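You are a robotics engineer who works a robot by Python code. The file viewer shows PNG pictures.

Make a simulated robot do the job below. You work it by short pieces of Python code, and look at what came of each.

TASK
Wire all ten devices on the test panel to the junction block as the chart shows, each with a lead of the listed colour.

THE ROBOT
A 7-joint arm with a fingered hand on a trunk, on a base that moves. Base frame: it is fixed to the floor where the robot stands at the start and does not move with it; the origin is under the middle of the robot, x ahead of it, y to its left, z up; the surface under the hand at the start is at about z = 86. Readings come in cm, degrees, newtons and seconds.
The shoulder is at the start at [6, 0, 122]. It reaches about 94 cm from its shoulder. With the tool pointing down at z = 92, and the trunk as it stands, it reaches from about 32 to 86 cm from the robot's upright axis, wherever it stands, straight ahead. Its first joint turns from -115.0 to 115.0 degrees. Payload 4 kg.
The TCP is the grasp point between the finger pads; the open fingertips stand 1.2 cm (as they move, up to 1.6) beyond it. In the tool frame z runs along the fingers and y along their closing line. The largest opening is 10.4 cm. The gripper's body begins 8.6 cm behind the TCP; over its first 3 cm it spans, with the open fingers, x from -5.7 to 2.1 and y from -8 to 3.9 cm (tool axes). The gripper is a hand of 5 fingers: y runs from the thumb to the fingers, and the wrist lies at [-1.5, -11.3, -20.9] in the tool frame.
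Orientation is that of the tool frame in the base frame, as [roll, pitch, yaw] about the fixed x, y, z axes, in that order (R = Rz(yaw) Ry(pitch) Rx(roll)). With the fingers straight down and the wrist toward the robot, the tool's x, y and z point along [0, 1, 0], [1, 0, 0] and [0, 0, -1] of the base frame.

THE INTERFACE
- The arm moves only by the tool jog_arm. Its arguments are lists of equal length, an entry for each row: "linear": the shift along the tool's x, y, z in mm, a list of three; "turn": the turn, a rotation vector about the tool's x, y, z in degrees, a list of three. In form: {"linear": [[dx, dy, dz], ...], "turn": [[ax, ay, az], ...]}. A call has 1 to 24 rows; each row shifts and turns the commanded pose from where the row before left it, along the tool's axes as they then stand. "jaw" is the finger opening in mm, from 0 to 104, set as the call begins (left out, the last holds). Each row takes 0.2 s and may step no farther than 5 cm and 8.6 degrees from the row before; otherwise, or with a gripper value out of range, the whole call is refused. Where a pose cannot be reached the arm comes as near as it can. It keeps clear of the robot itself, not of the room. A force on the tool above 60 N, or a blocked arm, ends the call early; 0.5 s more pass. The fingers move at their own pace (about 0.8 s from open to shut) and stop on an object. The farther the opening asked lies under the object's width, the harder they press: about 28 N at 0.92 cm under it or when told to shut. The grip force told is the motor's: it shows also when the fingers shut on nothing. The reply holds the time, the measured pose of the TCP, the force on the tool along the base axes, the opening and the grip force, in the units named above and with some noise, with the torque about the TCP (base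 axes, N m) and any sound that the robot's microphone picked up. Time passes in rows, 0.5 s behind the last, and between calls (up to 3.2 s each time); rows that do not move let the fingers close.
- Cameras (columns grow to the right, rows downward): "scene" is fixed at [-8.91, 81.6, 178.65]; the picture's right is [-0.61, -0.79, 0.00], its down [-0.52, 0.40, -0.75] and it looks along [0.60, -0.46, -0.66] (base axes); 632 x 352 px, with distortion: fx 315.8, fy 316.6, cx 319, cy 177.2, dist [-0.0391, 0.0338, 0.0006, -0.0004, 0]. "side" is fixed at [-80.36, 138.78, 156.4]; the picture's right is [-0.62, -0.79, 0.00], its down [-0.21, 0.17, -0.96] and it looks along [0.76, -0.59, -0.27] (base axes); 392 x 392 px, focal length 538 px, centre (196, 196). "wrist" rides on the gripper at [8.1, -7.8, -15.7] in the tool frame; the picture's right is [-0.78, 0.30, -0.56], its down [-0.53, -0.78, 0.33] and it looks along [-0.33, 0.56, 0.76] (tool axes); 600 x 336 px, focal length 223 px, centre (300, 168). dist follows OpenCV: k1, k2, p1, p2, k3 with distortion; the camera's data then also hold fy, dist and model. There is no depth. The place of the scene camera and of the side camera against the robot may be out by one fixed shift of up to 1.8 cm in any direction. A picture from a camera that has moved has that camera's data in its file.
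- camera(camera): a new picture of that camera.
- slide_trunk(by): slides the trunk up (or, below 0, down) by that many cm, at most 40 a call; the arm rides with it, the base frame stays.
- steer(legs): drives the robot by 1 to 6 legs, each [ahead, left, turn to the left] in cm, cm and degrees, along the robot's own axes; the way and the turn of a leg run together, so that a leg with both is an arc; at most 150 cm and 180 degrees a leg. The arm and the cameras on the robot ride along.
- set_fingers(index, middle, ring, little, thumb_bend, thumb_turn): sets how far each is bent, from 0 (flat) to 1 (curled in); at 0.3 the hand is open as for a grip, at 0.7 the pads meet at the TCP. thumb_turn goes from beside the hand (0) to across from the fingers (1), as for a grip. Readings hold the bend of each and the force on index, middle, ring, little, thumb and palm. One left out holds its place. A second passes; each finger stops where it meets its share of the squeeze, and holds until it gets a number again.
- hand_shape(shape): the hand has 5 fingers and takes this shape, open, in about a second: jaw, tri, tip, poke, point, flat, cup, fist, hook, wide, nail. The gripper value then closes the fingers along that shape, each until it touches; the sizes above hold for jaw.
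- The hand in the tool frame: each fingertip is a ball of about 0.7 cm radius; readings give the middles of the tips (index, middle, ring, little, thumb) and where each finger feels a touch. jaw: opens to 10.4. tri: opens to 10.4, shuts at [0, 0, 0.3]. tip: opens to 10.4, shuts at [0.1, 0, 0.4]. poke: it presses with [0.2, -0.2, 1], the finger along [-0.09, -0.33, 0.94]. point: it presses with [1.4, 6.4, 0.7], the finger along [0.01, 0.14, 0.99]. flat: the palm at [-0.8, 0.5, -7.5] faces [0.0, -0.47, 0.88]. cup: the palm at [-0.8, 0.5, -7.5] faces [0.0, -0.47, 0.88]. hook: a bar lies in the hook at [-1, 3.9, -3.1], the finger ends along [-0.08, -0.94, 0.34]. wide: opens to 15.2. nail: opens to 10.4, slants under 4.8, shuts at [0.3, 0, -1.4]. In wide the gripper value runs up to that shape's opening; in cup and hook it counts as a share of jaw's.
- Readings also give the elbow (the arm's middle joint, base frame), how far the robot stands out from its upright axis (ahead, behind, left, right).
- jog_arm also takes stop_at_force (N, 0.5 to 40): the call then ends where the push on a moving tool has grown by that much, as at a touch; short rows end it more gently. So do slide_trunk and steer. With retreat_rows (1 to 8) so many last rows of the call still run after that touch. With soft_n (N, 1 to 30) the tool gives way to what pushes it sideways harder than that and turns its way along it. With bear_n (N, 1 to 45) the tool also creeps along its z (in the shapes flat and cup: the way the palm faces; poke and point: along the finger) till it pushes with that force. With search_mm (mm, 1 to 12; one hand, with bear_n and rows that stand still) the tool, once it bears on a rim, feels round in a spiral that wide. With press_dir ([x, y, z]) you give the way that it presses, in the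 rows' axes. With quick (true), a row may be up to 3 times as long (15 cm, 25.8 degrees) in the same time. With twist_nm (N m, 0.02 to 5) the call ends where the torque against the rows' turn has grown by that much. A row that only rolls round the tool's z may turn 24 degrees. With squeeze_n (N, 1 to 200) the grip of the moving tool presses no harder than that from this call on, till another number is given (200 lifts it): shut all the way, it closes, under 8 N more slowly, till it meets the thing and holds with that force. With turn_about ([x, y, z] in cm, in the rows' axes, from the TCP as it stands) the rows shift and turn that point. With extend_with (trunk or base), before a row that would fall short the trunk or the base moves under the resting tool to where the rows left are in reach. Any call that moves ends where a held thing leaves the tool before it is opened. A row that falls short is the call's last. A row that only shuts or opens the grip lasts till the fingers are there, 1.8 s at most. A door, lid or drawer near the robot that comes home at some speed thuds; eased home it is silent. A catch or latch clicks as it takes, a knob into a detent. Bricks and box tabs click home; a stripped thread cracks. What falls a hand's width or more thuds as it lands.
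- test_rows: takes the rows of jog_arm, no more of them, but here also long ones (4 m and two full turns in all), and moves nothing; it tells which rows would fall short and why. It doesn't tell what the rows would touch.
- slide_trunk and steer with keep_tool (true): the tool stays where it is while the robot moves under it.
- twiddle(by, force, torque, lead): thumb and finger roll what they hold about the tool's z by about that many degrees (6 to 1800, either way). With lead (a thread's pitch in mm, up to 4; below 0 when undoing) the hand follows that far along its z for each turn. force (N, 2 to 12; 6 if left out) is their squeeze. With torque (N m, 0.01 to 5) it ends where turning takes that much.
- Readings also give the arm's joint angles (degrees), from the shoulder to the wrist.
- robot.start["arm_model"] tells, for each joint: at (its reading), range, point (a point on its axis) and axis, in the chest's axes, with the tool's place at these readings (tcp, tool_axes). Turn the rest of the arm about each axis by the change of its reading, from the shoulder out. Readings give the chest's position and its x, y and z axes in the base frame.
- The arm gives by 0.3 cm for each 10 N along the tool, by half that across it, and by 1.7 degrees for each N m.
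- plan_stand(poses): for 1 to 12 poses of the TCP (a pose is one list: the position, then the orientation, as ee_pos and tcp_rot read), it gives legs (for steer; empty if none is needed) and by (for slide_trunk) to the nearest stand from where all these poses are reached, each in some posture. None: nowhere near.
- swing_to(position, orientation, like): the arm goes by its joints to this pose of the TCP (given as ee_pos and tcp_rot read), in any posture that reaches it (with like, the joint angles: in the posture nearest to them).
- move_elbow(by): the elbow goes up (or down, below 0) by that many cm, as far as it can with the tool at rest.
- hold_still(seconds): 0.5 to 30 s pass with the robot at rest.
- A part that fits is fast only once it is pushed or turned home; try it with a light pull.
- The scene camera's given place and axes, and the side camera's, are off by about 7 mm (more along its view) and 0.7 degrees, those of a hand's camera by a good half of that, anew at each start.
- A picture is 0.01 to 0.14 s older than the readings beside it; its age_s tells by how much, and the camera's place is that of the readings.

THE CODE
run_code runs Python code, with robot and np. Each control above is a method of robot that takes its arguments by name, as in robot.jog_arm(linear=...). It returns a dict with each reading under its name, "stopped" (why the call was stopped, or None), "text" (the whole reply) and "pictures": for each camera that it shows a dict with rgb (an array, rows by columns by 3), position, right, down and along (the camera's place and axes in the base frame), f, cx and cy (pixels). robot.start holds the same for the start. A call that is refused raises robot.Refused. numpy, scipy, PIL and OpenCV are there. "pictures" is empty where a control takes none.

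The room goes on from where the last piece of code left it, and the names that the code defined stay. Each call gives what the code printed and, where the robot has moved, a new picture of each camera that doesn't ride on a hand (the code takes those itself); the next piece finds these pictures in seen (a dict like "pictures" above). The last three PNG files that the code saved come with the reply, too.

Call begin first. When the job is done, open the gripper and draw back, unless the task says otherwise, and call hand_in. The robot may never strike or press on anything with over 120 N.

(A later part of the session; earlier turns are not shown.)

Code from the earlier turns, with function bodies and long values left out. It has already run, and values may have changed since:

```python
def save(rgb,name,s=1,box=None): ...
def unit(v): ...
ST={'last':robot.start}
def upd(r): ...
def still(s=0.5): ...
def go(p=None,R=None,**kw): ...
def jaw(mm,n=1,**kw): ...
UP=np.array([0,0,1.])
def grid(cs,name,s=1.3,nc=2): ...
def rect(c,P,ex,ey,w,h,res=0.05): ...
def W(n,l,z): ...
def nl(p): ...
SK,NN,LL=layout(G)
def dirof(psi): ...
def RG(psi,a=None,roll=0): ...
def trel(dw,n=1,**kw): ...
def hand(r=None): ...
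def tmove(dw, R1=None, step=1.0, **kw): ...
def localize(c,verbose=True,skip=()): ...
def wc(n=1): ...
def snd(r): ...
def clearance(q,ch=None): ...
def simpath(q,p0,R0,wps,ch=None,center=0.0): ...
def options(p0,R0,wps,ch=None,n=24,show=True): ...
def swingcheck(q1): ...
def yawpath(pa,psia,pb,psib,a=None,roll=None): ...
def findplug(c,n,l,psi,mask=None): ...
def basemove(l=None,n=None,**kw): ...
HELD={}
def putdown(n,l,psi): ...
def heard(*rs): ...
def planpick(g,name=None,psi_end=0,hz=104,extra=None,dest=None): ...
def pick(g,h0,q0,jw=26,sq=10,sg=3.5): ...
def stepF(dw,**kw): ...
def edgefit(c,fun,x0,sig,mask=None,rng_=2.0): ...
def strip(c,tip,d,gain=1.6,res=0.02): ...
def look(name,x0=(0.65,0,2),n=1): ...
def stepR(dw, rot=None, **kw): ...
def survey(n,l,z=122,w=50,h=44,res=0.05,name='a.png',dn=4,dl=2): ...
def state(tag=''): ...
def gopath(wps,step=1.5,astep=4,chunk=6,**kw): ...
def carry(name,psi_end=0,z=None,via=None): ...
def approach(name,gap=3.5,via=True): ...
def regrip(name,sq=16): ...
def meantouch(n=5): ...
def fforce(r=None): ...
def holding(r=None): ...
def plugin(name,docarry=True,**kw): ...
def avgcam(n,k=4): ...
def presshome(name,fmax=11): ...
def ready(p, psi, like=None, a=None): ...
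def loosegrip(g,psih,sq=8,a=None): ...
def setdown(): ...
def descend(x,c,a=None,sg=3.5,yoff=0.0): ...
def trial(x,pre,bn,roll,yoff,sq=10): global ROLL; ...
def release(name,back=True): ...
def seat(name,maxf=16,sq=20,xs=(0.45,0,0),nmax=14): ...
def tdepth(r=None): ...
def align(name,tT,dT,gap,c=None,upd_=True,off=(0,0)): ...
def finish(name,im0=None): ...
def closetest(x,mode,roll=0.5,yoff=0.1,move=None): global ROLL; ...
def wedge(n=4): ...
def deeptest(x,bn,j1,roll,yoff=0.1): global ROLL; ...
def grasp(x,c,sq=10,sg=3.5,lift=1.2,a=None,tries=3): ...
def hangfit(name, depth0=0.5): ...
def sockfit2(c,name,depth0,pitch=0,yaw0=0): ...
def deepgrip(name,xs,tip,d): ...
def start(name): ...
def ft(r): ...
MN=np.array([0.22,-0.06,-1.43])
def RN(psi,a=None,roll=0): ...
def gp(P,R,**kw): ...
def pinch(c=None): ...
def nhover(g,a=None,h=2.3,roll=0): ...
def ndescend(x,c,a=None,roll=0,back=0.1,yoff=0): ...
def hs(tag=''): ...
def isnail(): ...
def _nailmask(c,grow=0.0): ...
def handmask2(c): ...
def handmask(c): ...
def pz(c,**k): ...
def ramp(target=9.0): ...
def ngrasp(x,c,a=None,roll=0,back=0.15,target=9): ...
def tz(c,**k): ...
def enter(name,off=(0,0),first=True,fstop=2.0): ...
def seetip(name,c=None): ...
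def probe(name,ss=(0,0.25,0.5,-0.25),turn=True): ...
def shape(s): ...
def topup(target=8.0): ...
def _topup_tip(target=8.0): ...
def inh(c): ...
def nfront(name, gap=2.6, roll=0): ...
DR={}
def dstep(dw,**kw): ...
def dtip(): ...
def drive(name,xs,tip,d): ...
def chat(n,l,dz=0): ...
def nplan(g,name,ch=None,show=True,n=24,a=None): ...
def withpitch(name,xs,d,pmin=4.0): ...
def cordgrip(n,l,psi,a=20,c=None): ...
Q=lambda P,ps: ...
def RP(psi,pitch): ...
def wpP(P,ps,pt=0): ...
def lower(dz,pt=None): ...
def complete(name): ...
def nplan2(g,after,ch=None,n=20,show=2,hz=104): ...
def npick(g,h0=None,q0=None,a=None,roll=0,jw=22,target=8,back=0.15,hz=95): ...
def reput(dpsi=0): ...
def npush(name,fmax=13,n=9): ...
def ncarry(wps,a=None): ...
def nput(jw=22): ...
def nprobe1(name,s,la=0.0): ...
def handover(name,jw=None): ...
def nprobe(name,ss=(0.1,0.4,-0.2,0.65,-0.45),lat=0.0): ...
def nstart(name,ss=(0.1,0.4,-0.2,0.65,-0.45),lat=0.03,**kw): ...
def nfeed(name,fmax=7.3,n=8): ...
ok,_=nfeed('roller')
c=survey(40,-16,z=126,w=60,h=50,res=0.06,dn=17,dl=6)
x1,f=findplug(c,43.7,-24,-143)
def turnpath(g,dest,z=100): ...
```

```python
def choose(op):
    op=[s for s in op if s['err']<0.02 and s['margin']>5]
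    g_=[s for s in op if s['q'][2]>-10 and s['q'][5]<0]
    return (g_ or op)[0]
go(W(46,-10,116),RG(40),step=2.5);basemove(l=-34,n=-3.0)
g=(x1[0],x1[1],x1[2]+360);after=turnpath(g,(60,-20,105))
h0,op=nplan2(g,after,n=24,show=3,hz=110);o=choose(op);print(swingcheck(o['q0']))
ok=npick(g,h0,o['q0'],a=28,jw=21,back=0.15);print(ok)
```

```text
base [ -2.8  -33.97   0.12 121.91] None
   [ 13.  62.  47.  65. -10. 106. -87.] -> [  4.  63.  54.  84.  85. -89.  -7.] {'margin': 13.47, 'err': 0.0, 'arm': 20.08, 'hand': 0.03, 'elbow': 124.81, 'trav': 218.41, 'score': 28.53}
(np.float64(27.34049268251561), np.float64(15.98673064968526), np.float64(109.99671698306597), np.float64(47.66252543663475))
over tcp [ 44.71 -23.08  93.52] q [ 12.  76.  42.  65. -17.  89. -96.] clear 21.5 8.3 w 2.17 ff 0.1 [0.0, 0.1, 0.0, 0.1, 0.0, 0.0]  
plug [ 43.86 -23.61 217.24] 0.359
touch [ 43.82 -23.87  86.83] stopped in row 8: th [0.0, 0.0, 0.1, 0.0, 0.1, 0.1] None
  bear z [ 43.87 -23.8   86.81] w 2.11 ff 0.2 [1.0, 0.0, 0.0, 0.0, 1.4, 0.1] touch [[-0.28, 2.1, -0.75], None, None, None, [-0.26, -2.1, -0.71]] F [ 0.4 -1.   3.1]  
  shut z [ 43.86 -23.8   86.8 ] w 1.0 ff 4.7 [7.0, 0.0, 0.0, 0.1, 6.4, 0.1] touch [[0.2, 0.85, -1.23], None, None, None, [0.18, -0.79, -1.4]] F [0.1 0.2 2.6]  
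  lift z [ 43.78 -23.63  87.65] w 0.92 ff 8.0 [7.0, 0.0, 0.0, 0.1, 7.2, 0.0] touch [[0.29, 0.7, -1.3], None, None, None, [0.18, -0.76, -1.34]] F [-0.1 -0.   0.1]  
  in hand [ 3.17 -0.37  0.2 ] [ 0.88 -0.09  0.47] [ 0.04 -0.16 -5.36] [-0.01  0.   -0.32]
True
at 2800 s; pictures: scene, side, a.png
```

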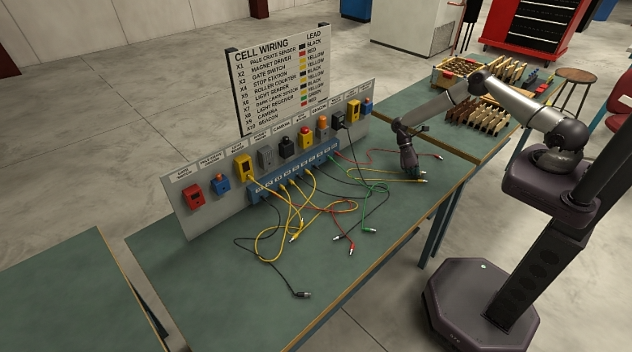

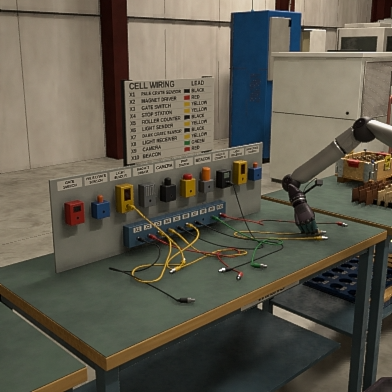

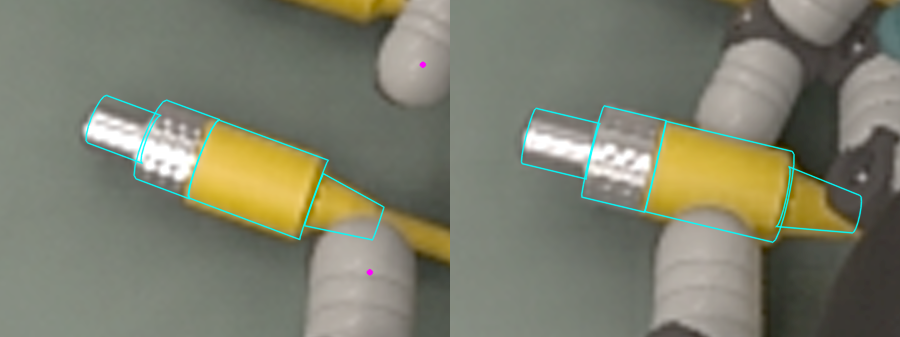

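```python
ok=ncarry(after,a=28)
if ok:
    ok=ncarry([((60,-26,105),0)],a=28);basemove(l=-24,n=-2.8);ok=ok and ncarry([((68,-17.1,105),0)],a=28)
if ok: ok=nstart('receiver');state()
```

```text
carry [ 43.9 -23.9  93.9] w 0.92 7.1 F [-0.   0.5 -0.3] clear [22.4  7.3]
 carry [ 47.  -22.9 100.1] w 0.93 6.8 F [1.  0.2 0. ] clear [29.  13.6]
 carry [ 50.4 -22.2 100. ] w 0.93 7.1 F [0.4 0.5 0.1] clear [32.7 13.5]
 carry [ 53.5 -21.7 100.7] w 0.9 6.9 F [ 0.7  0.2 -0.5] clear [34.7 14.2]
 carry [ 56.8 -20.5 102.8] w 0.9 6.8 F [ 0.2  0.8 -0.1] clear [37.1 16.2]
 carry [ 60.1 -20.1 104.9] w 0.9 6.5 F [0.6 0.8 0.5] clear [32.  16.6]
 carry [ 59.9 -25.9 104.9] w 0.9 6.4 F [-0.8 -0.7 -0.5] clear [32.9 16.8]
base [ -2.76 -23.93   0.14 121.88] None
 carry [ 68.  -17.1 105.1] w 0.9 6.6 F [-0.3 -0.4 -0.8] clear [27.1  8.6]
  front: tip [-3.28 -0.24 -0.18] yaw -7.9 F [ 0.3  0.  -0.4] 5.0
 loc [('receiver', 0.98), ('dark', 0.83)] shift [-0.02 -0.02  0.02] res 0.2
  front: tip [-2.59  0.08  0.1 ] yaw 0.2 F [ 0.3 -0.2 -0.4] 5.1
  probe 0.1 0.03 steps 5 tip [ 0.1   0.12 -0.07] across 0.14 yaw 4.2 [[-3.1, -0.8, 0.5], [-6.3, -0.7, -1.1]] 8.8 0.89
  probe 0.4 0.03 steps 6 tip [ 0.36 -0.26 -0.45] across -0.04 yaw -1.5 [[-1.1, -0.1, -0.7], [-2.4, -0.7, -1.0], [-3.7, -0.3, -0.3]] 8.6 0.79
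  feed: pinch [-2.86 -0.34 -0.41] tip [ 0.38 -0.17 -0.34] yaw 0.3 F [-5.89 -0.2  -0.67] 9.0 9.0 0.8 
  feed: pinch [-2.73 -0.35 -0.3 ] tip [ 0.51 -0.13 -0.24] yaw 1.1 F [-6.24 -0.55 -0.39] 9.1 9.1 0.8 
  feed: pinch [-2.6  -0.36 -0.21] tip [ 0.62 -0.11 -0.14] yaw 2.2 F [-7.26  0.05 -0.82] 9.0 9.1 0.8 
started True
 tcp [ 74.91 -17.49 102.74] q [  2.  72.  46.  52.  86. -78. -32.] clear 22.1 2.3 w 0.8 ff 10.0 [9.0, 0.0, 0.1, 0.0, 9.1, 0.0]
at 2846 s; pictures: scene, side, a.png
```

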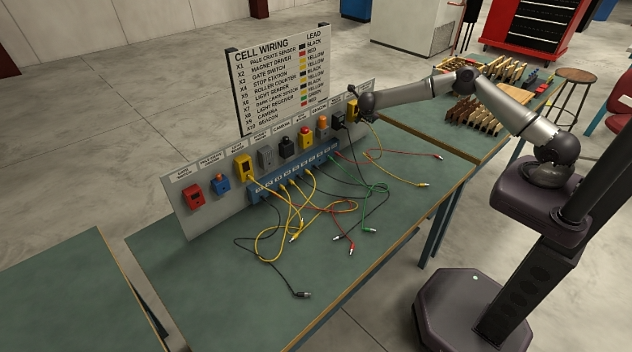

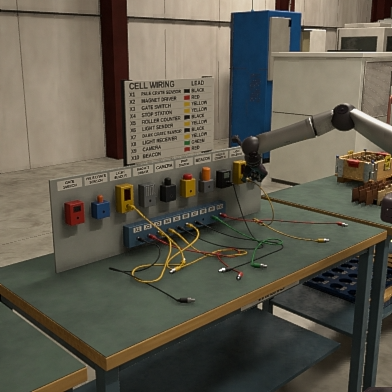

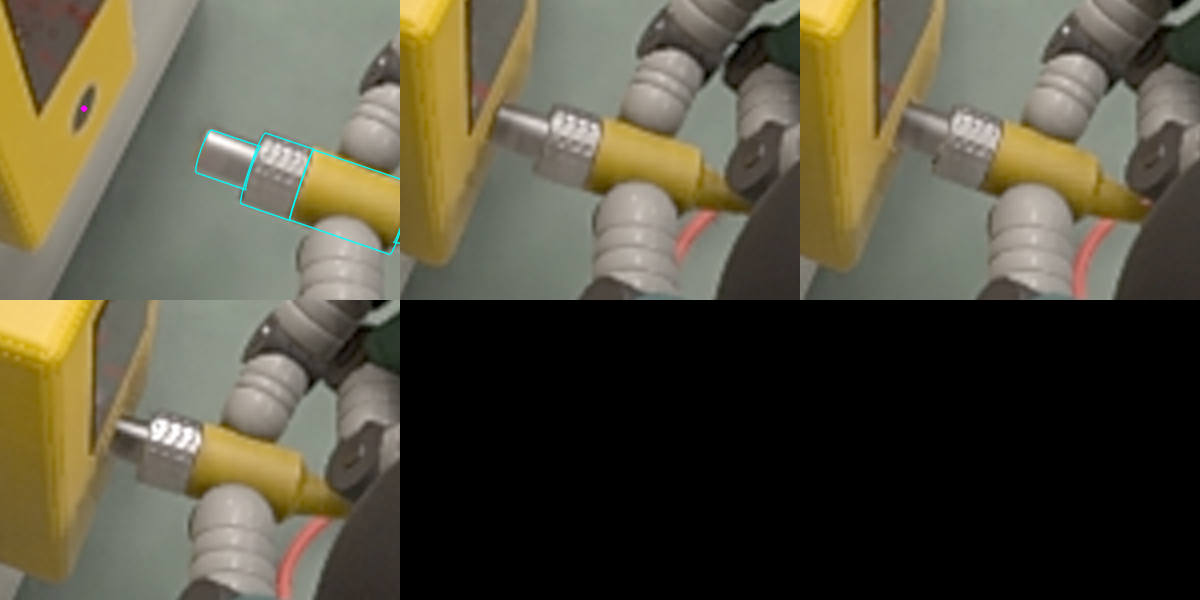

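```python
ok=complete('receiver')
if ok:
    go(W(58,-19,114),RG(0),step=2.5)
    c=survey(38,-20,z=126,w=60,h=50,res=0.065,dn=19,dl=8,name='b.png')
```

```text
open [0.0, 0.1, 0.0, 0.0, 0.0, 0.0] 2.17 None 
   hang: views [0.39 0.03 1.8 ] [0.36 0.01 3.47] pitch 5.4 yaw 3.9 -> [0.47 0.05 4.64]
   deep grip w 0.75 [12.5, 0.1, 0.0, 0.0, 11.8, 0.1] (array([0.23, 0.16]), array([0.45, 0.15])) [ 1.86 -0.48 -0.14]
   seen [0.59 0.04 0.61] pinch [-2.94  0.01 -0.03] | push 0.24 [-7.39 -0.85 -0.39] 19.9  
   seen [ 0.62 -0.01  0.23] pinch [-2.86 -0.01 -0.  ] | push 0.24 [-10.25  -0.22  -0.4 ] 20.0  
no sockets
   seen [ 0.74  0.08 -1.06] pinch [-2.7   0.13 -0.04] | push 0.24 [-14.12  -0.41  -0.58] 20.6  
no sockets
   seen [ 0.77 -0.12  2.8 ] pinch [-2.61 -0.19  0.07] | push 0.24 [-12.61  -0.27  -0.71] 20.6 snap 
no sockets
   seen [ 1.09 -0.01 -1.44] pinch [-2.29  0.06 -0.18] | push 0.2 [-16.66  -0.15  -1.61] 20.9  
 released; depth fit [ 1.07  0.03 -0.9 ]   
RESULT receiver True
 tcp [ 71.85 -17.04 107.2 ] q [  4.  66.  47.  62.  86. -83. -18.] clear 26.2 5.3 w 2.4 ff 0.0 [0.0, 0.1, 0.0, 0.1, 0.0, 0.0]  
survey tcp [ 34.95 -21.8  106.74] q [ 72.  29.  90. 142. 108. -44.  -5.] clear 47.7 20.1 w 2.4 ff 0.2 [0.0, 0.0, 0.0, 0.0, 0.0, 0.0]
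at 2889 s; pictures: scene, side, a.png, b.png
```

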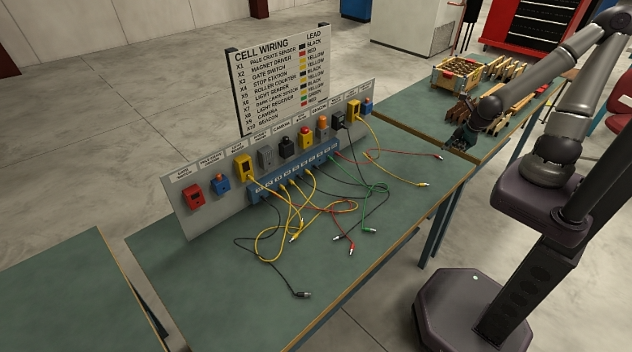

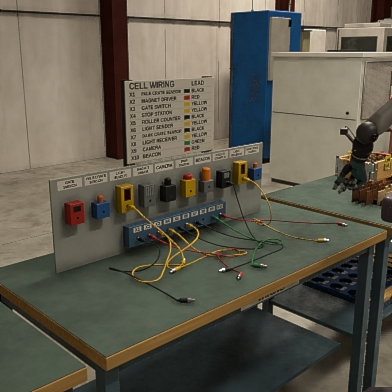

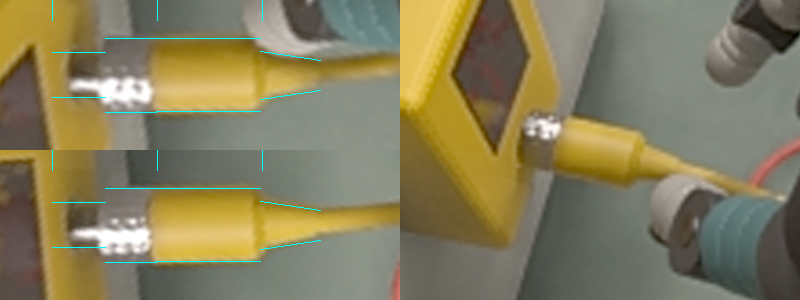

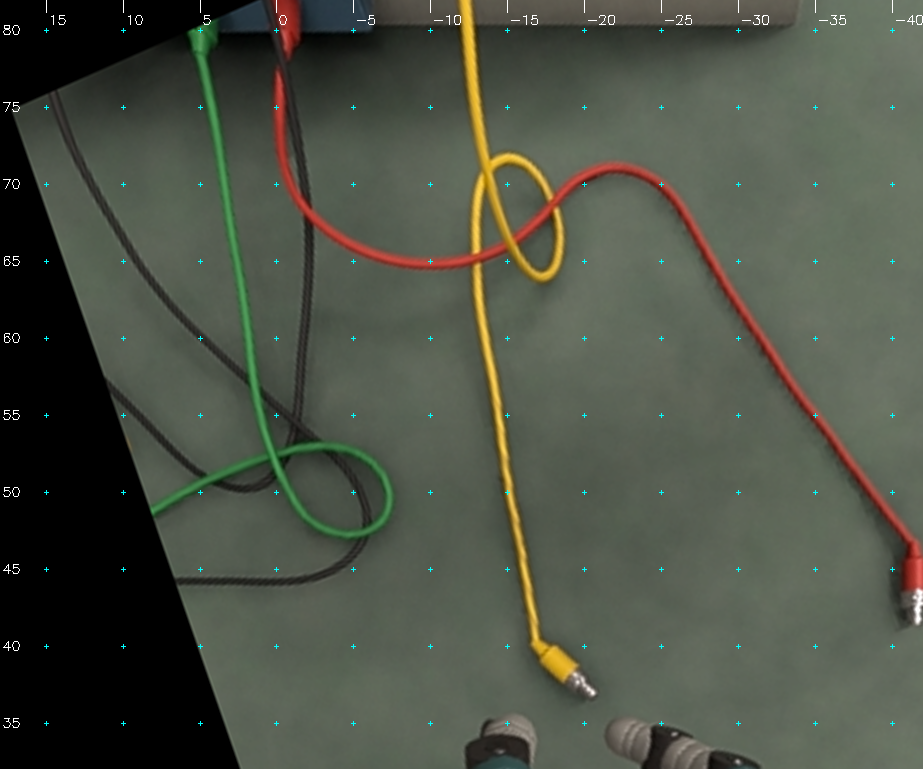

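```python
x1,f=findplug(c,39,-18.3,-132);print(x1,f)
for psi in(x1[2],x1[2]+360):
    for bn,bl in((-2.8,-24),(-2.8,-32),(-7,-30)):
        g=(x1[0],x1[1],psi);print(round(psi),bn,bl)
        nplan2(g,turnpath(g,(50,-12,100)),chat(bn,bl),n=16,show=2,hz=110)
```

```text
[  38.94  -18.21 -135.67] 0.3528433788743577
-136 -2.8 -24
   [   3.   47.   16.   79.    5.  102. -110.] -> [ -18.   47.   19.  104.  -75.   63. -171.] {'margin': 1.36, 'err': 0.0, 'arm': 22.87, 'hand': 0.02, 'elbow': 131.79, 'trav': 118.26, 'score': 27.84}
   [ 18.  53.  42.  79.  -9. 102. -96.] -> [  -1.   55.   41.  104.  -88.   78. -168.] {'margin': 3.65, 'err': 0.0, 'arm': 21.59, 'hand': 0.02, 'elbow': 128.59, 'trav': 113.61, 'score': 26.42}
-136 -2.8 -32
   [ 13.  59.  51.  75. -10. 101. -84.] -> [  -9.   62.   46.   94.  -86.   87. -169.] {'margin': 3.05, 'err': 0.0, 'arm': 20.59, 'hand': 0.02, 'elbow': 126.09, 'trav': 117.25, 'score': 22.71}
-136 -7 -30
   [  6.  58.  37.  65.  -4. 106. -94.] -> [ -12.   58.   35.   89.  -82.   78. -172.] {'margin': 0.0, 'err': 0.06, 'arm': 20.8, 'hand': 0.02, 'elbow': 126.61, 'trav': 118.42, 'score': -8.16}
224 -2.8 -24
   [ 22.  56.  50.  79. -13. 103. -92.] -> [  16.   80.   72.  104.   67. -108.    6.] {'margin': 7.12, 'err': 0.0, 'arm': 21.0, 'hand': 0.02, 'elbow': 127.12, 'trav': 234.53, 'score': 24.5}
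224 -2.8 -32
   [ 12.  58.  50.  75.  -9. 101. -85.] -> [   2.   79.   69.   94.   74. -107.    9.] {'margin': 8.07, 'err': 0.0, 'arm': 20.71, 'hand': 0.02, 'elbow': 126.39, 'trav': 231.23, 'score': 24.66}
224 -7 -30
   [  7.  59.  38.  65.  -5. 106. -94.] -> [   7.   84.   74.   89.   65. -109.    0.] {'margin': 5.97, 'err': 0.0, 'arm': 20.72, 'hand': 0.02, 'elbow': 125.45, 'trav': 241.12, 'score': 21.05}
at 2889 s; pictures: none, as the robot has not moved
```

```python
go(W(44,-16,116),RG(40),step=2.5);basemove(l=-28,n=-2.8)
g=(x1[0],x1[1],x1[2]+360);after=turnpath(g,(50,-12,100))
h0,op=nplan2(g,after,n=24,show=3,hz=110);o=choose(op);print(swingcheck(o['q0']))
ok=npick(g,h0,o['q0'],a=28,jw=21,back=0.35);print(ok)
if ok:
    ok=ncarry(after[:-1],a=28);state()
    r=upd(robot.move_elbow(by=8));state()
    ok=ok and ncarry(after[-1:],a=28);state()
```

```text
base [ -2.89 -27.95   0.12 121.83] None
   [ 19.  59.  53.  78. -13. 102. -86.] -> [   8.   75.   67.   99.   75. -103.    9.] {'margin': 11.86, 'err': 0.0, 'arm': 20.55, 'hand': 0.03, 'elbow': 125.98, 'trav': 228.72, 'score': 28.04}
   [   3.   49.   24.   78.    4.  101. -103.] -> [  12.   88.   78.   99.   62. -115.    4.] {'margin': 0.0, 'err': 0.01, 'arm': 21.82, 'hand': 0.03, 'elbow': 116.48, 'trav': 270.3, 'score': -3.41}
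(np.float64(30.753507919436593), np.float64(19.96164893092011), np.float64(109.99708717752704), np.float64(47.53471011717238))
over tcp [ 39.6  -17.31  93.62] q [ 17.  73.  46.  79. -21.  83. -94.] clear 25.1 8.5 w 2.02 ff 0.1 [0.0, 0.0, 0.0, 0.0, 0.0, 0.1]  
plug [ 39.08 -18.4  230.95] 0.335
touch [ 39.17 -18.16  86.86] stopped in row 9: th [0.0, 0.0, 0.0, 0.0, 0.0, 0.0] None
  bear z [ 39.14 -18.15  86.83] w 2.08 ff 0.1 [0.1, 0.0, 0.0, 0.0, 3.1, 0.0] touch [None, None, None, None, [-0.25, -2.12, -0.8]] F [-0.2 -0.1  3. ]  
  shut z [ 39.24 -18.2   86.75] w 1.04 ff 5.2 [6.7, 0.1, 0.1, 0.0, 6.1, 0.0] touch [[0.21, 0.91, -1.23], None, None, None, [0.2, -1.03, -1.26]] F [ 0.3 -0.2  2.7]  
  lift z [ 39.22 -18.13  87.61] w 0.94 ff 9.1 [7.6, 0.0, 0.0, 0.1, 7.6, 0.0] touch [[0.27, 0.62, -1.44], None, None, None, [0.2, -0.81, -1.39]] F [ 0.1 -0.1 -0.1]  
  in hand [ 3.37 -0.38  0.29] [ 0.88 -0.07  0.47] [-0.09 -0.01 -3.64] [0. 0. 0.]
True
 carry [ 38.9 -18.2  93.8] w 0.94 7.6 F [-0.5  0.2 -0.1] clear [25.7  7.6]
 carry [ 41.2 -17.  100.1] w 0.94 7.5 F [ 0.  -0.5 -1. ] clear [31.6 13.7]
 carry [ 43.2 -15.9 100. ] w 0.93 7.3 F [-0.4 -0.6  0.3] clear [34.5 13.5]
 carry [ 45.8 -14.4 100.1] w 0.86 7.3 F [ 0.5  0.2 -0.3] clear [34.5 13.5]
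 carry [ 47.7 -13.2  99.9] w 0.81 7.6 F [-0.4  1.9 -0.3] clear [33.3 13.5]
 tcp [ 48.05 -12.91  98.56] q [ 24.  64.  62. 124.  53. -73. -13.] clear 33.3 13.5 w 0.81 ff 9.3 [7.6, 0.0, 0.1, 0.1, 7.7, 0.0]  
 tcp [ 48.1  -12.88  98.54] q [ 10.  48.  43. 124.  59. -57.  -1.] clear 36.4 13.5 w 0.8 ff 9.2 [7.5, 0.0, 0.0, 0.1, 7.8, 0.0]  
 carry [ 50.1 -12.1 100. ] w 0.83 7.9 F [-0.4  0.3 -0.5] clear [34.5 13.4]
 tcp [ 50.56 -12.17  98.64] q [ -5.  58.  44.  99.  95. -82.   9.] clear 34.5 13.4 w 0.83 ff 8.9 [7.9, 0.0, 0.0, 0.0, 8.0, 0.1]
at 2938 s; pictures: scene, side, a.png
```

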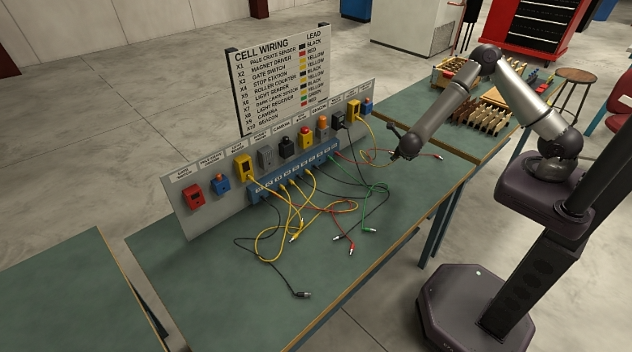

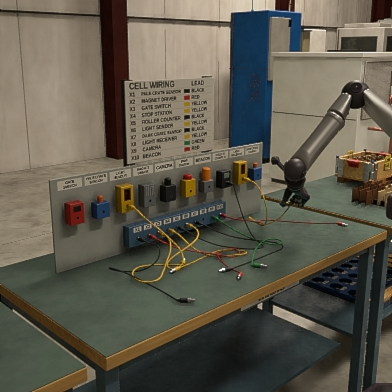

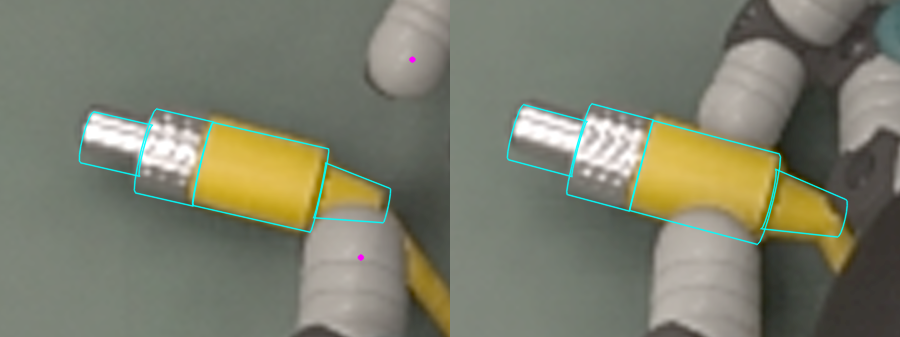

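```python
basemove(l=-9,n=-2.6);hs()
ok=ncarry([((58,6.5,99),0),((68.5,6,95),0)],a=28)
if ok: ok=nstart('X8');state()
```

```text
base [ -2.66  -9.02   0.13 121.91] None
 z [50.07  6.84 99.96] w 0.83 ff 9.4 [7.9, 0.0, 0.0, 0.0, 8.0, 0.0] touch [[0.28, 0.62, -1.29], None, None, None, [0.25, -0.82, -1.46]] F [-0.1 -0.5 -0.2]  
 carry [58.   6.5 99.1] w 0.83 7.9 F [-0.6 -0.  -0.2] clear [31.5 12.6]
 carry [68.6  5.9 94.9] w 0.82 7.2 F [-0.  -0.2 -0.4] clear [22.6  5.7]
  front: tip [-3.23  0.04 -0.  ] yaw -1.8 F [ 0.2  0.3 -0.2] 4.1
 loc [('X8', 0.91)] shift [-0.02  0.09 -0.05] res 0.2
  front: tip [-2.54  0.03  0.02] yaw -0.2 F [-0.4 -0.  -0.4] 4.0
  probe 0.1 0.03 steps 6 tip [ 0.29  0.11 -0.1 ] across 0.14 yaw 2.9 [[-1.1, -0.2, 0.3], [-2.5, 0.0, 0.1], [-4.9, -0.4, 0.3]] 10.4 0.86
  feed: pinch [-3.16 -0.16 -0.06] tip [0.28 0.11 0.03] yaw 3.6 F [-8.32  0.16  1.01] 10.7 10.6 0.87 
  feed: pinch [-3.03 -0.2   0.06] tip [0.27 0.14 0.07] yaw 4.0 F [-8.62  0.43  0.5 ] 10.9 10.8 0.87 
  feed: pinch [-3.03 -0.19  0.1 ] tip [0.25 0.1  0.07] yaw 3.0 F [-8.4  -0.3   0.95] 10.9 10.5 0.87 
  feed: pinch [-3.03 -0.17  0.11] tip [0.27 0.14 0.11] yaw 4.1 F [-7.14  0.15  0.31] 10.6 10.9 0.87 
  feed: pinch [-3.03 -0.19  0.15] tip [0.32 0.12 0.07] yaw 3.7 F [-9.42 -0.84  1.51] 11.4 11.2 0.91 
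  feed: pinch [-2.9  -0.18  0.1 ] tip [0.3  0.08 0.13] yaw 3.7 F [-9.79 -1.13  0.75] 11.3 11.0 0.91 
started False
 tcp [74.41  5.62 90.5 ] q [-14.  89.  38.  32.  91. -77. -28.] clear 18.7 0.4 w 0.91 ff 9.8 [11.3, 0.0, 0.1, 0.0, 11.0, 0.1]
at 2962 s; pictures: scene, side, a.png
```

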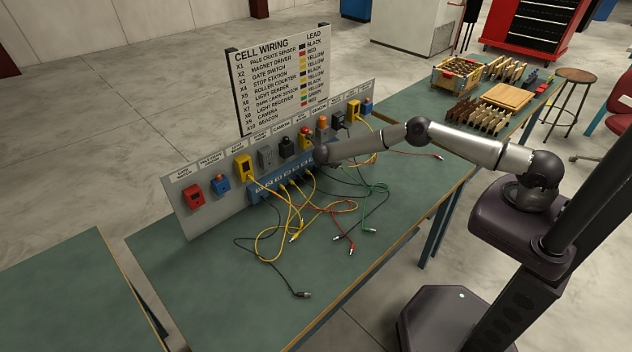

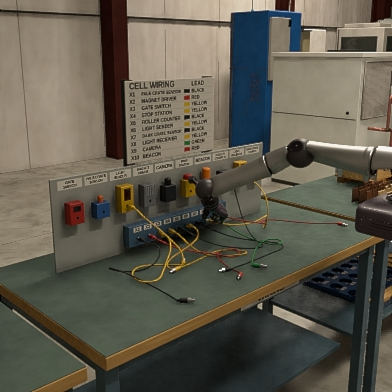

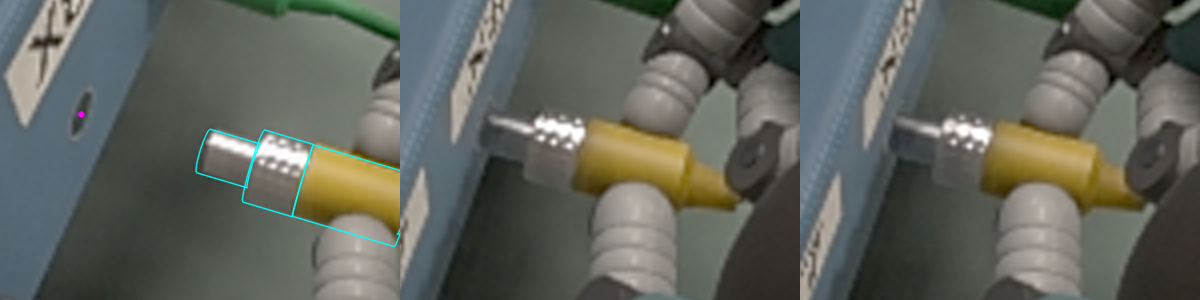

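```python
dstep(NN*-0.5);dstep(NN*-0.5)
ok,ims=nprobe('X8',(-0.15,-0.4,0.35),0.0)
if ok:
    ok,i2=nfeed('X8');ims+=i2
grid(ims,'a.png',1,3);print(ok)
```

```text
probe -0.15 0.0 steps 6 tip [0.33 0.17 0.16] across 0.09 yaw 3.7 [[-2.5, -0.1, 0.3], [-5.9, -0.7, 0.8]] 9.6 0.77
  feed: pinch [-3.02 -0.21  0.19] tip [0.3  0.13 0.09] yaw 3.7 F [-8.7  -0.09  1.24] 10.1 9.7 0.77 
  feed: pinch [-2.89 -0.25  0.12] tip [0.27 0.17 0.14] yaw 4.5 F [-9.39 -0.1   1.04] 10.3 9.7 0.77 
  feed: pinch [-2.89 -0.25  0.17] tip [0.27 0.2  0.18] yaw 5.6 F [-9.54 -0.27  0.8 ] 10.6 9.9 0.77 
False
at 2975 s; pictures: scene, side, a.png
```

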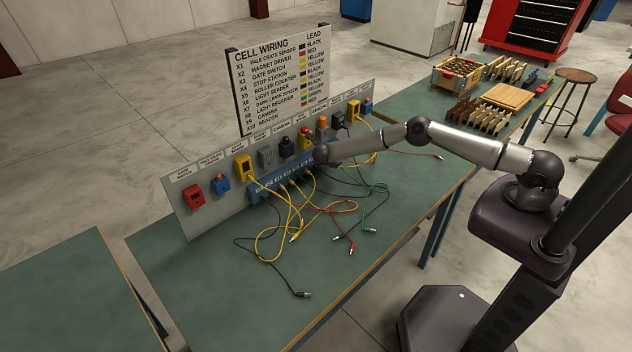

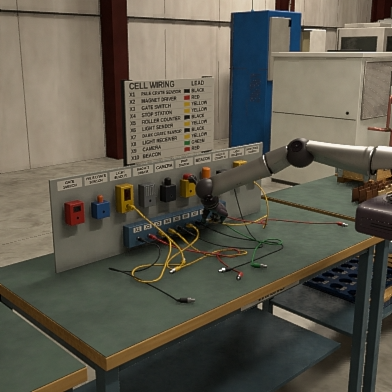

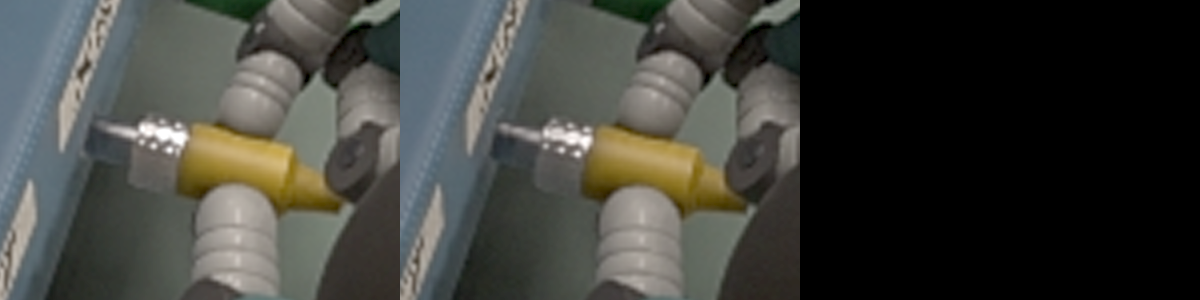

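```python
dstep(NN*-0.5);dstep(NN*-0.6);DR['p']=DR['p']-NN*0.22
ok,ims=nprobe('X8',(-0.5,-0.72,-0.33,0.35,0.6),0.0)
if ok:
    ok,i2=nfeed('X8');ims+=i2
grid(ims,'a.png',1,3);print(ok)
```

```text
probe -0.5 0.0 steps 6 tip [0.34 0.2  0.48] across -0.02 yaw 4.5 [[-1.6, -0.4, 0.3], [-2.0, -0.7, 0.0], [-4.0, -1.0, -0.2]] 10.5 0.79
  feed: pinch [-2.93 -0.22  0.51] tip [0.42 0.14 0.39] yaw 4.2 F [-4.28 -0.3   0.45] 10.6 10.1 0.79 
  feed: pinch [-2.8  -0.26  0.42] tip [0.52 0.11 0.31] yaw 4.2 F [-5.8  -0.76  1.37] 10.4 11.8 0.79 
  feed: pinch [-2.67 -0.28  0.35] tip [0.58 0.06 0.37] yaw 3.9 F [-8.26 -0.58  0.82] 10.6 11.6 0.78 
True
at 2988 s; pictures: scene, side, a.png
```

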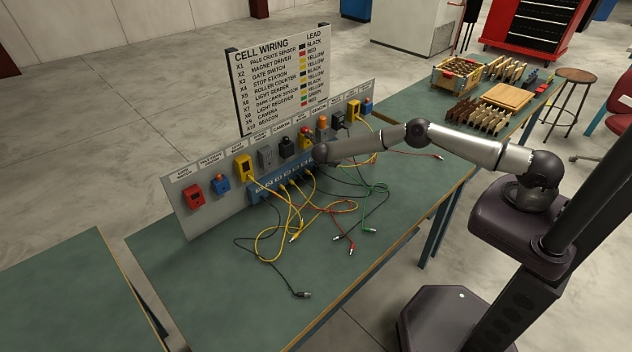

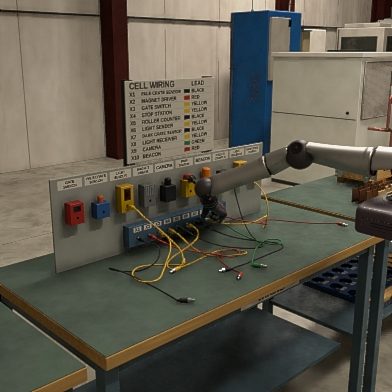

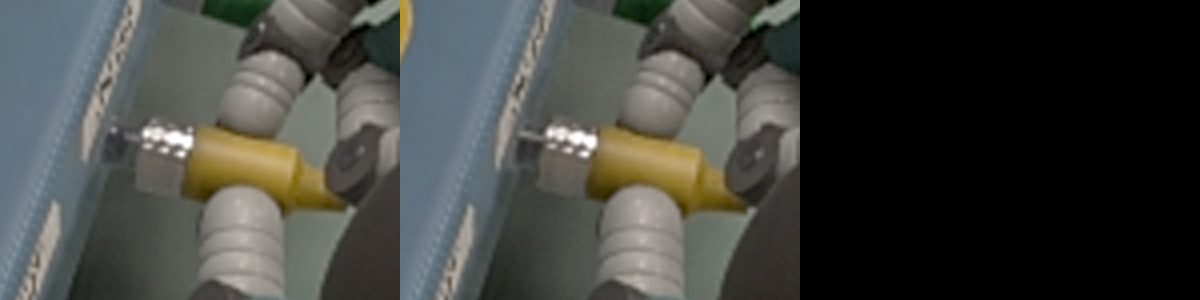

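```python
VIEWS=[((0,0),(-6.5,1.0))]
def hangfit(name,depth0=0.5):
    R0i=RG(0,35,0);base_=SK[name]-NN*5.0+UP*2.8;out=[]
    for dl,dz in VIEWS[0]:
        go(base_+LL*dl+UP*dz,R0i,step=1.5,stop_at_force=4);still();c=localize(wc(2),False,skip=(name,))
        xs,fun=sockfit2(c,name,depth0)
        tip,d=fun(xs);v=unit(tip-d*3-c['position']);n_=unit(np.cross(d,v))
        out.append((c,xs,tip,d,n_))
    d=unit(np.cross(out[0][4],out[1][4]));d*=np.sign(d@NN)
    pitch=np.degrees(np.arcsin(d[2]));yaw=np.degrees(np.arctan2(d@LL,d@NN))
    pc=np.clip(pitch,-3,12)
    xs,fun=sockfit2(out[0][0],name,out[0][1][0]+0.012*pc,pitch=pc,yaw0=out[0][1][2]+0.45*pc);tip,d=fun(xs)
    print('   hang: views',out[0][1],out[1][1],'pitch %.1f yaw %.1f'%(pitch,yaw),'->',xs)
    return xs,tip,d,[strip(o[0],tip,d) for o in out]
VIEWS[0]=((1.0,0.5),(-3.5,0.5))
complete('X8')
VIEWS[0]=((0,0),(-6.5,1.0))
```

```text
open [0.7, 0.0, 0.1, 0.0, 4.0, 0.0] 1.79 [[0.13, 3.72, -1.29], None, None, None, [-0.43, -4.53, -1.58]] 
   hang: views [0.59 0.01 5.53] [0.59 0.01 4.24] pitch -5.9 yaw 2.9 -> [0.55 0.02 4.56]
   deep grip w 1.24 [3.5, 0.0, 0.0, 0.1, 3.7, 0.0] (array([0.09, 0.03]), array([0.24, 0.12])) [-1.14 -0.3   0.4 ]
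   seen [0.69 0.01 4.86] pinch [-2.98 -0.05 -0.24] | push 0.0 [-4.6  -0.61 -0.07] 15.0  
   seen [0.7  0.01 3.57] pinch [-2.93 -0.01 -0.42] | push 0.0 [-4.65 -1.2  -0.06] 15.6  
   seen [ 0.69 -0.    2.67] pinch [-2.93  0.07 -0.45] | push 0.24 [-6.45 -1.22  0.16] 15.1  
   seen [ 0.73 -0.01  2.29] pinch [-2.81  0.14 -0.55] | push 0.24 [-10.98  -1.33  -1.1 ] 15.7  
   seen [ 0.73 -0.    4.34] pinch [-2.7   0.21 -0.55] | push 0.0 [-10.37  -1.79  -0.01] 15.6  
   too askew [ 0.75 -0.03  3.96]
RESULT X8 False
 tcp [74.14  5.94 91.24] q [-20.  95.  38.  18.  91. -84. -20.] clear 18.5 0.7 w 0.83 ff 20.5 [15.4, 0.0, 0.0, 0.1, 14.5, 0.1]
at 3017 s; pictures: scene, side, b.png, a.png
```

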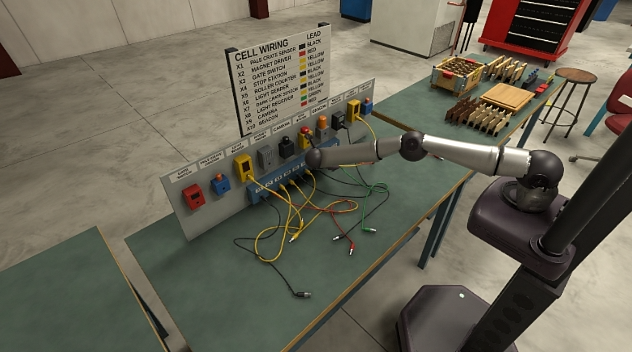

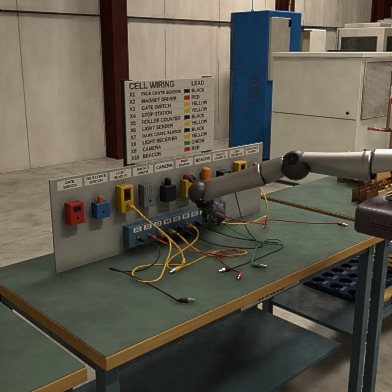

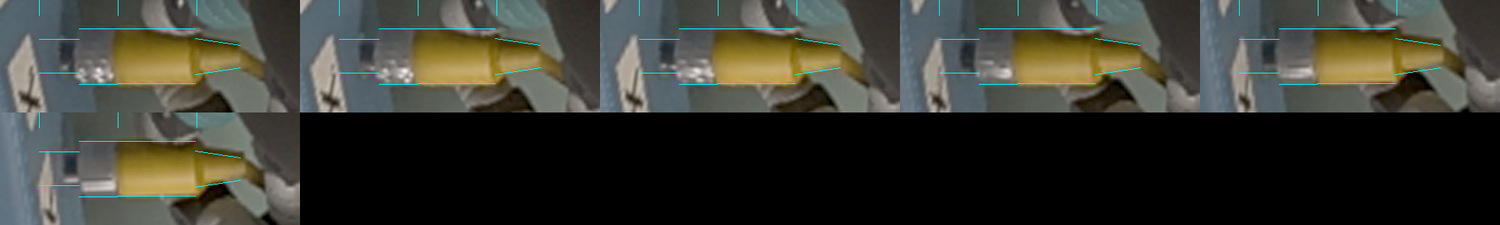

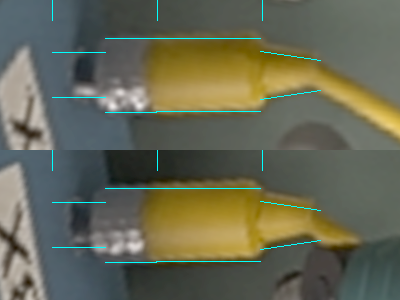

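```python
r=still();hand();f_=nl(np.array(r['mean force']));trel(NN*min(f_[0]+1,0)*0.04)
jaw(22,4);r=tmove(UP*3-NN*2.5,step=0.8,stop_at_force=5);print(r['stopped'])
go(W(68,8,97),RG(0),step=1,stop_at_force=4)
basemove(l=14,n=-2.3,keep_tool=True);state();jaw(24,2)
VIEWS[0]=((2.0,0.5),(-4,0.8))
xs,tip,d,ims=hangfit('X8',0.7);save(np.hstack(ims),'a.png')
VIEWS[0]=((0,0),(-6.5,1.0));c=wc(2);save(c['rgb'],'b.png',1.6)
```

```text
w 0.83 ff 19.9 [15.3, 0.0, 0.0, 0.1, 14.7, 0.0] tips [0.1, 0.79, 0.32] [-0.79, -0.13, -5.77] [0.07, -0.58, 0.09] F [-3.65 -0.76  0.1 ] 
None
base [ -2.46  13.85   0.12 121.95] None
 tcp [68.11  8.01 97.  ] q [ 15.  63.  33.  84.  78. -60.  -7.] clear 27.2 9.3 w 2.16 ff 0.0 [0.0, 0.0, 0.0, 0.0, 0.0, 0.0]  
   hang: views [ 0.64 -0.01  3.86] [ 0.61 -0.02  1.29] pitch -8.1 yaw -0.3 -> [ 0.5  -0.09  1.22]
at 3037 s; pictures: scene, side, a.png, b.png
```

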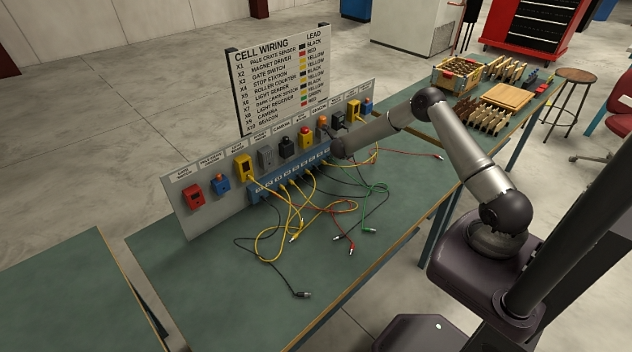

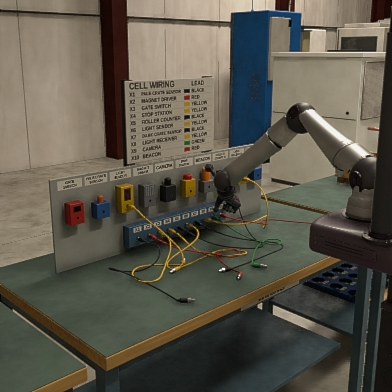

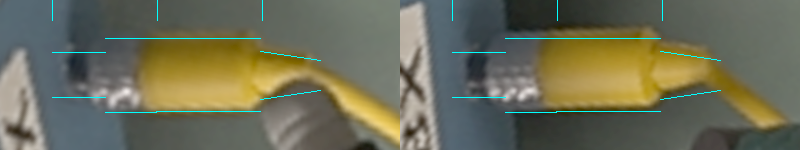

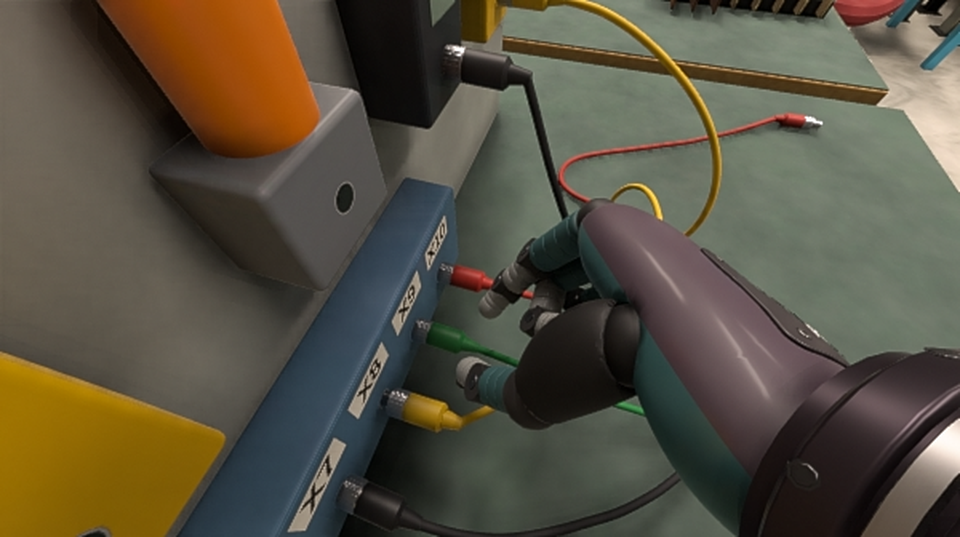

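```python
d=unit(dirof(0)+UP*np.tan(np.radians(-7)));xs=np.array([0.73,0,0]);tip=SK['X8']+d*0.73
ok,im=drive('X8',xs,tip,d)
if im: save(im[0],'a.png')
print(ok);state()
```

```text
deep grip w 1.07 [11.8, 0.0, 0.0, 0.1, 11.1, 0.1] (array([0.14, 0.04]), array([0.38, 0.2 ])) [-1.31 -0.57 -0.29]
   seen [0.53 0.03 0.49] pinch [-2.75  0.02 -0.21] | push 0.24 [-8.04 -0.99  0.23] 19.1  
   seen [0.65 0.03 1.  ] pinch [-2.59 -0.03 -0.21] | push 0.24 [-10.37  -1.26  -0.07] 19.3  
   seen [0.7  0.02 0.61] pinch [-2.48 -0.   -0.17] | push 0.24 [-12.35  -0.66   0.07] 19.1 snap 
   seen [1.02 0.07 1.9 ] pinch [-2.12 -0.04 -0.2 ] | push 0.2 [-11.76  -0.63   0.19] 18.7  
 released; depth fit [ 1.01 -0.06 -2.19]   
True
 tcp [72.    5.77 94.84] q [ 13.  70.  31.  69.  82. -62. -11.] clear 22.4 4.2 w 2.65 ff 0.0 [0.1, 0.0, 0.0, 0.0, 0.0, 0.0]
at 3060 s; pictures: scene, side, b.png, a.png
```

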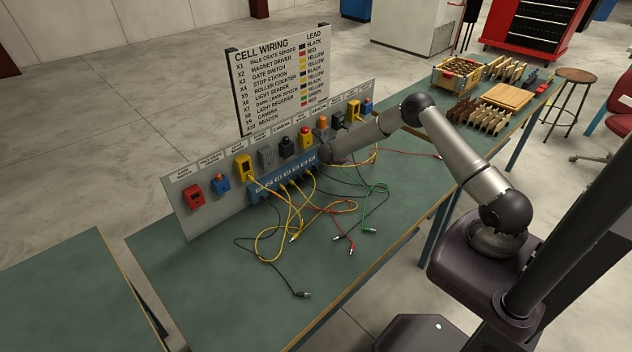

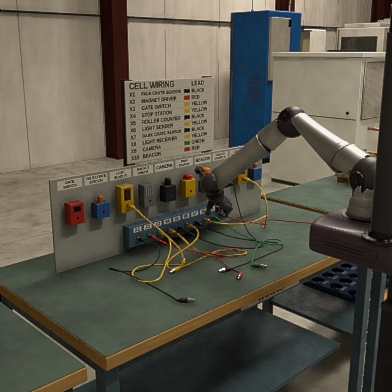

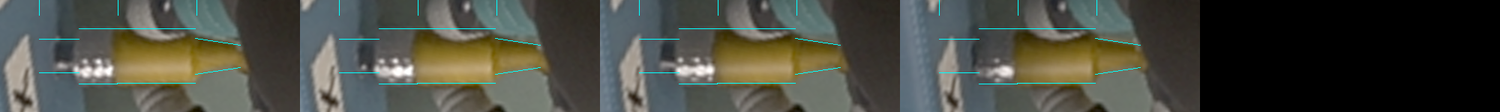

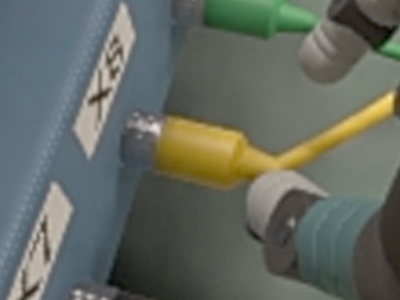

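```python
go(W(69,8,97),RG(0,22),step=1,stop_at_force=4);jaw(10,2)
INS=[]
for l in(7,15,23):
    go(W(72.5,l,95.5),RG(0,22),step=1,stop_at_force=4);still();c=wc(5);INS.append(c);print(nl(c['position']),ST['last']['stopped'])
ims=[]
for c in INS:
    lc=nl(c['position'])[1]
    im=rect(c,W(75.3,lc-3,91.9),-LL,-NN,26,6,0.02);im=(255*(im/255.)**(1/1.5)).astype(np.uint8).copy()
    for nn in(77.1,76.05): y=int((75.3+3-nn)/0.02);im[y,::6]=(0,255,255)
    ims.append(im)
save(np.vstack(ims),'a.png')
```

```text
[ 74.64  14.71 112.83] None
[ 74.51  22.78 112.93] None
[ 74.55  30.67 112.71] None
at 3075 s; pictures: scene, side, a.png
```

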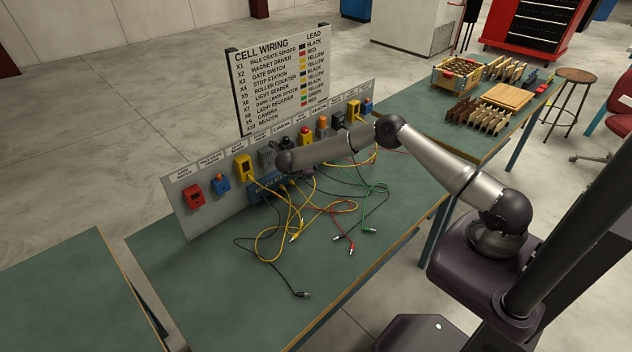

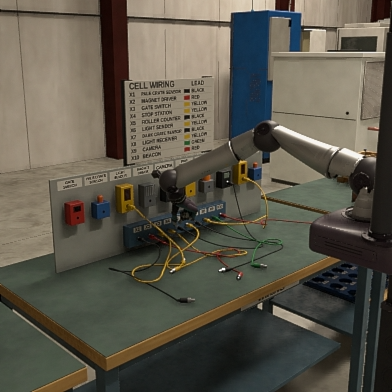

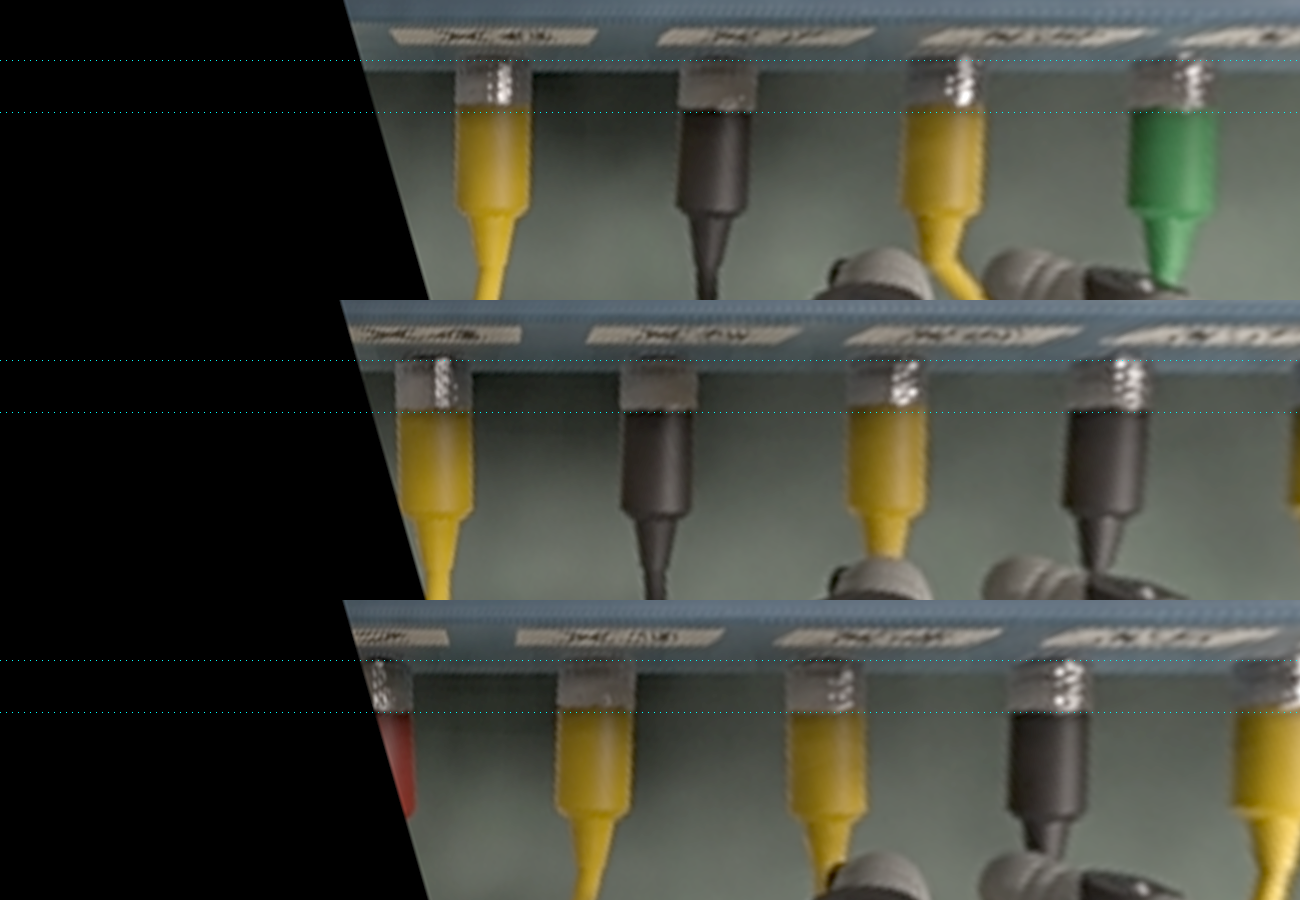

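```python
go(W(66,20,99),RG(0,22),step=1,stop_at_force=4);go(W(54,18,108),RG(0),step=2)
c=survey(34,8,z=124,w=56,h=50,res=0.055,dn=20,dl=8);save(c['rgb'],'b.png',1.6)
```

```text
survey tcp [ 33.81   6.58 104.86] q [ 71.  10.  56. 144. 124. -14. -41.] clear 48.4 18.2 w 1.0 ff 0.1 [0.1, 0.1, 0.0, 0.1, 0.0, 0.0]
at 3085 s; pictures: scene, side, a.png, b.png
```

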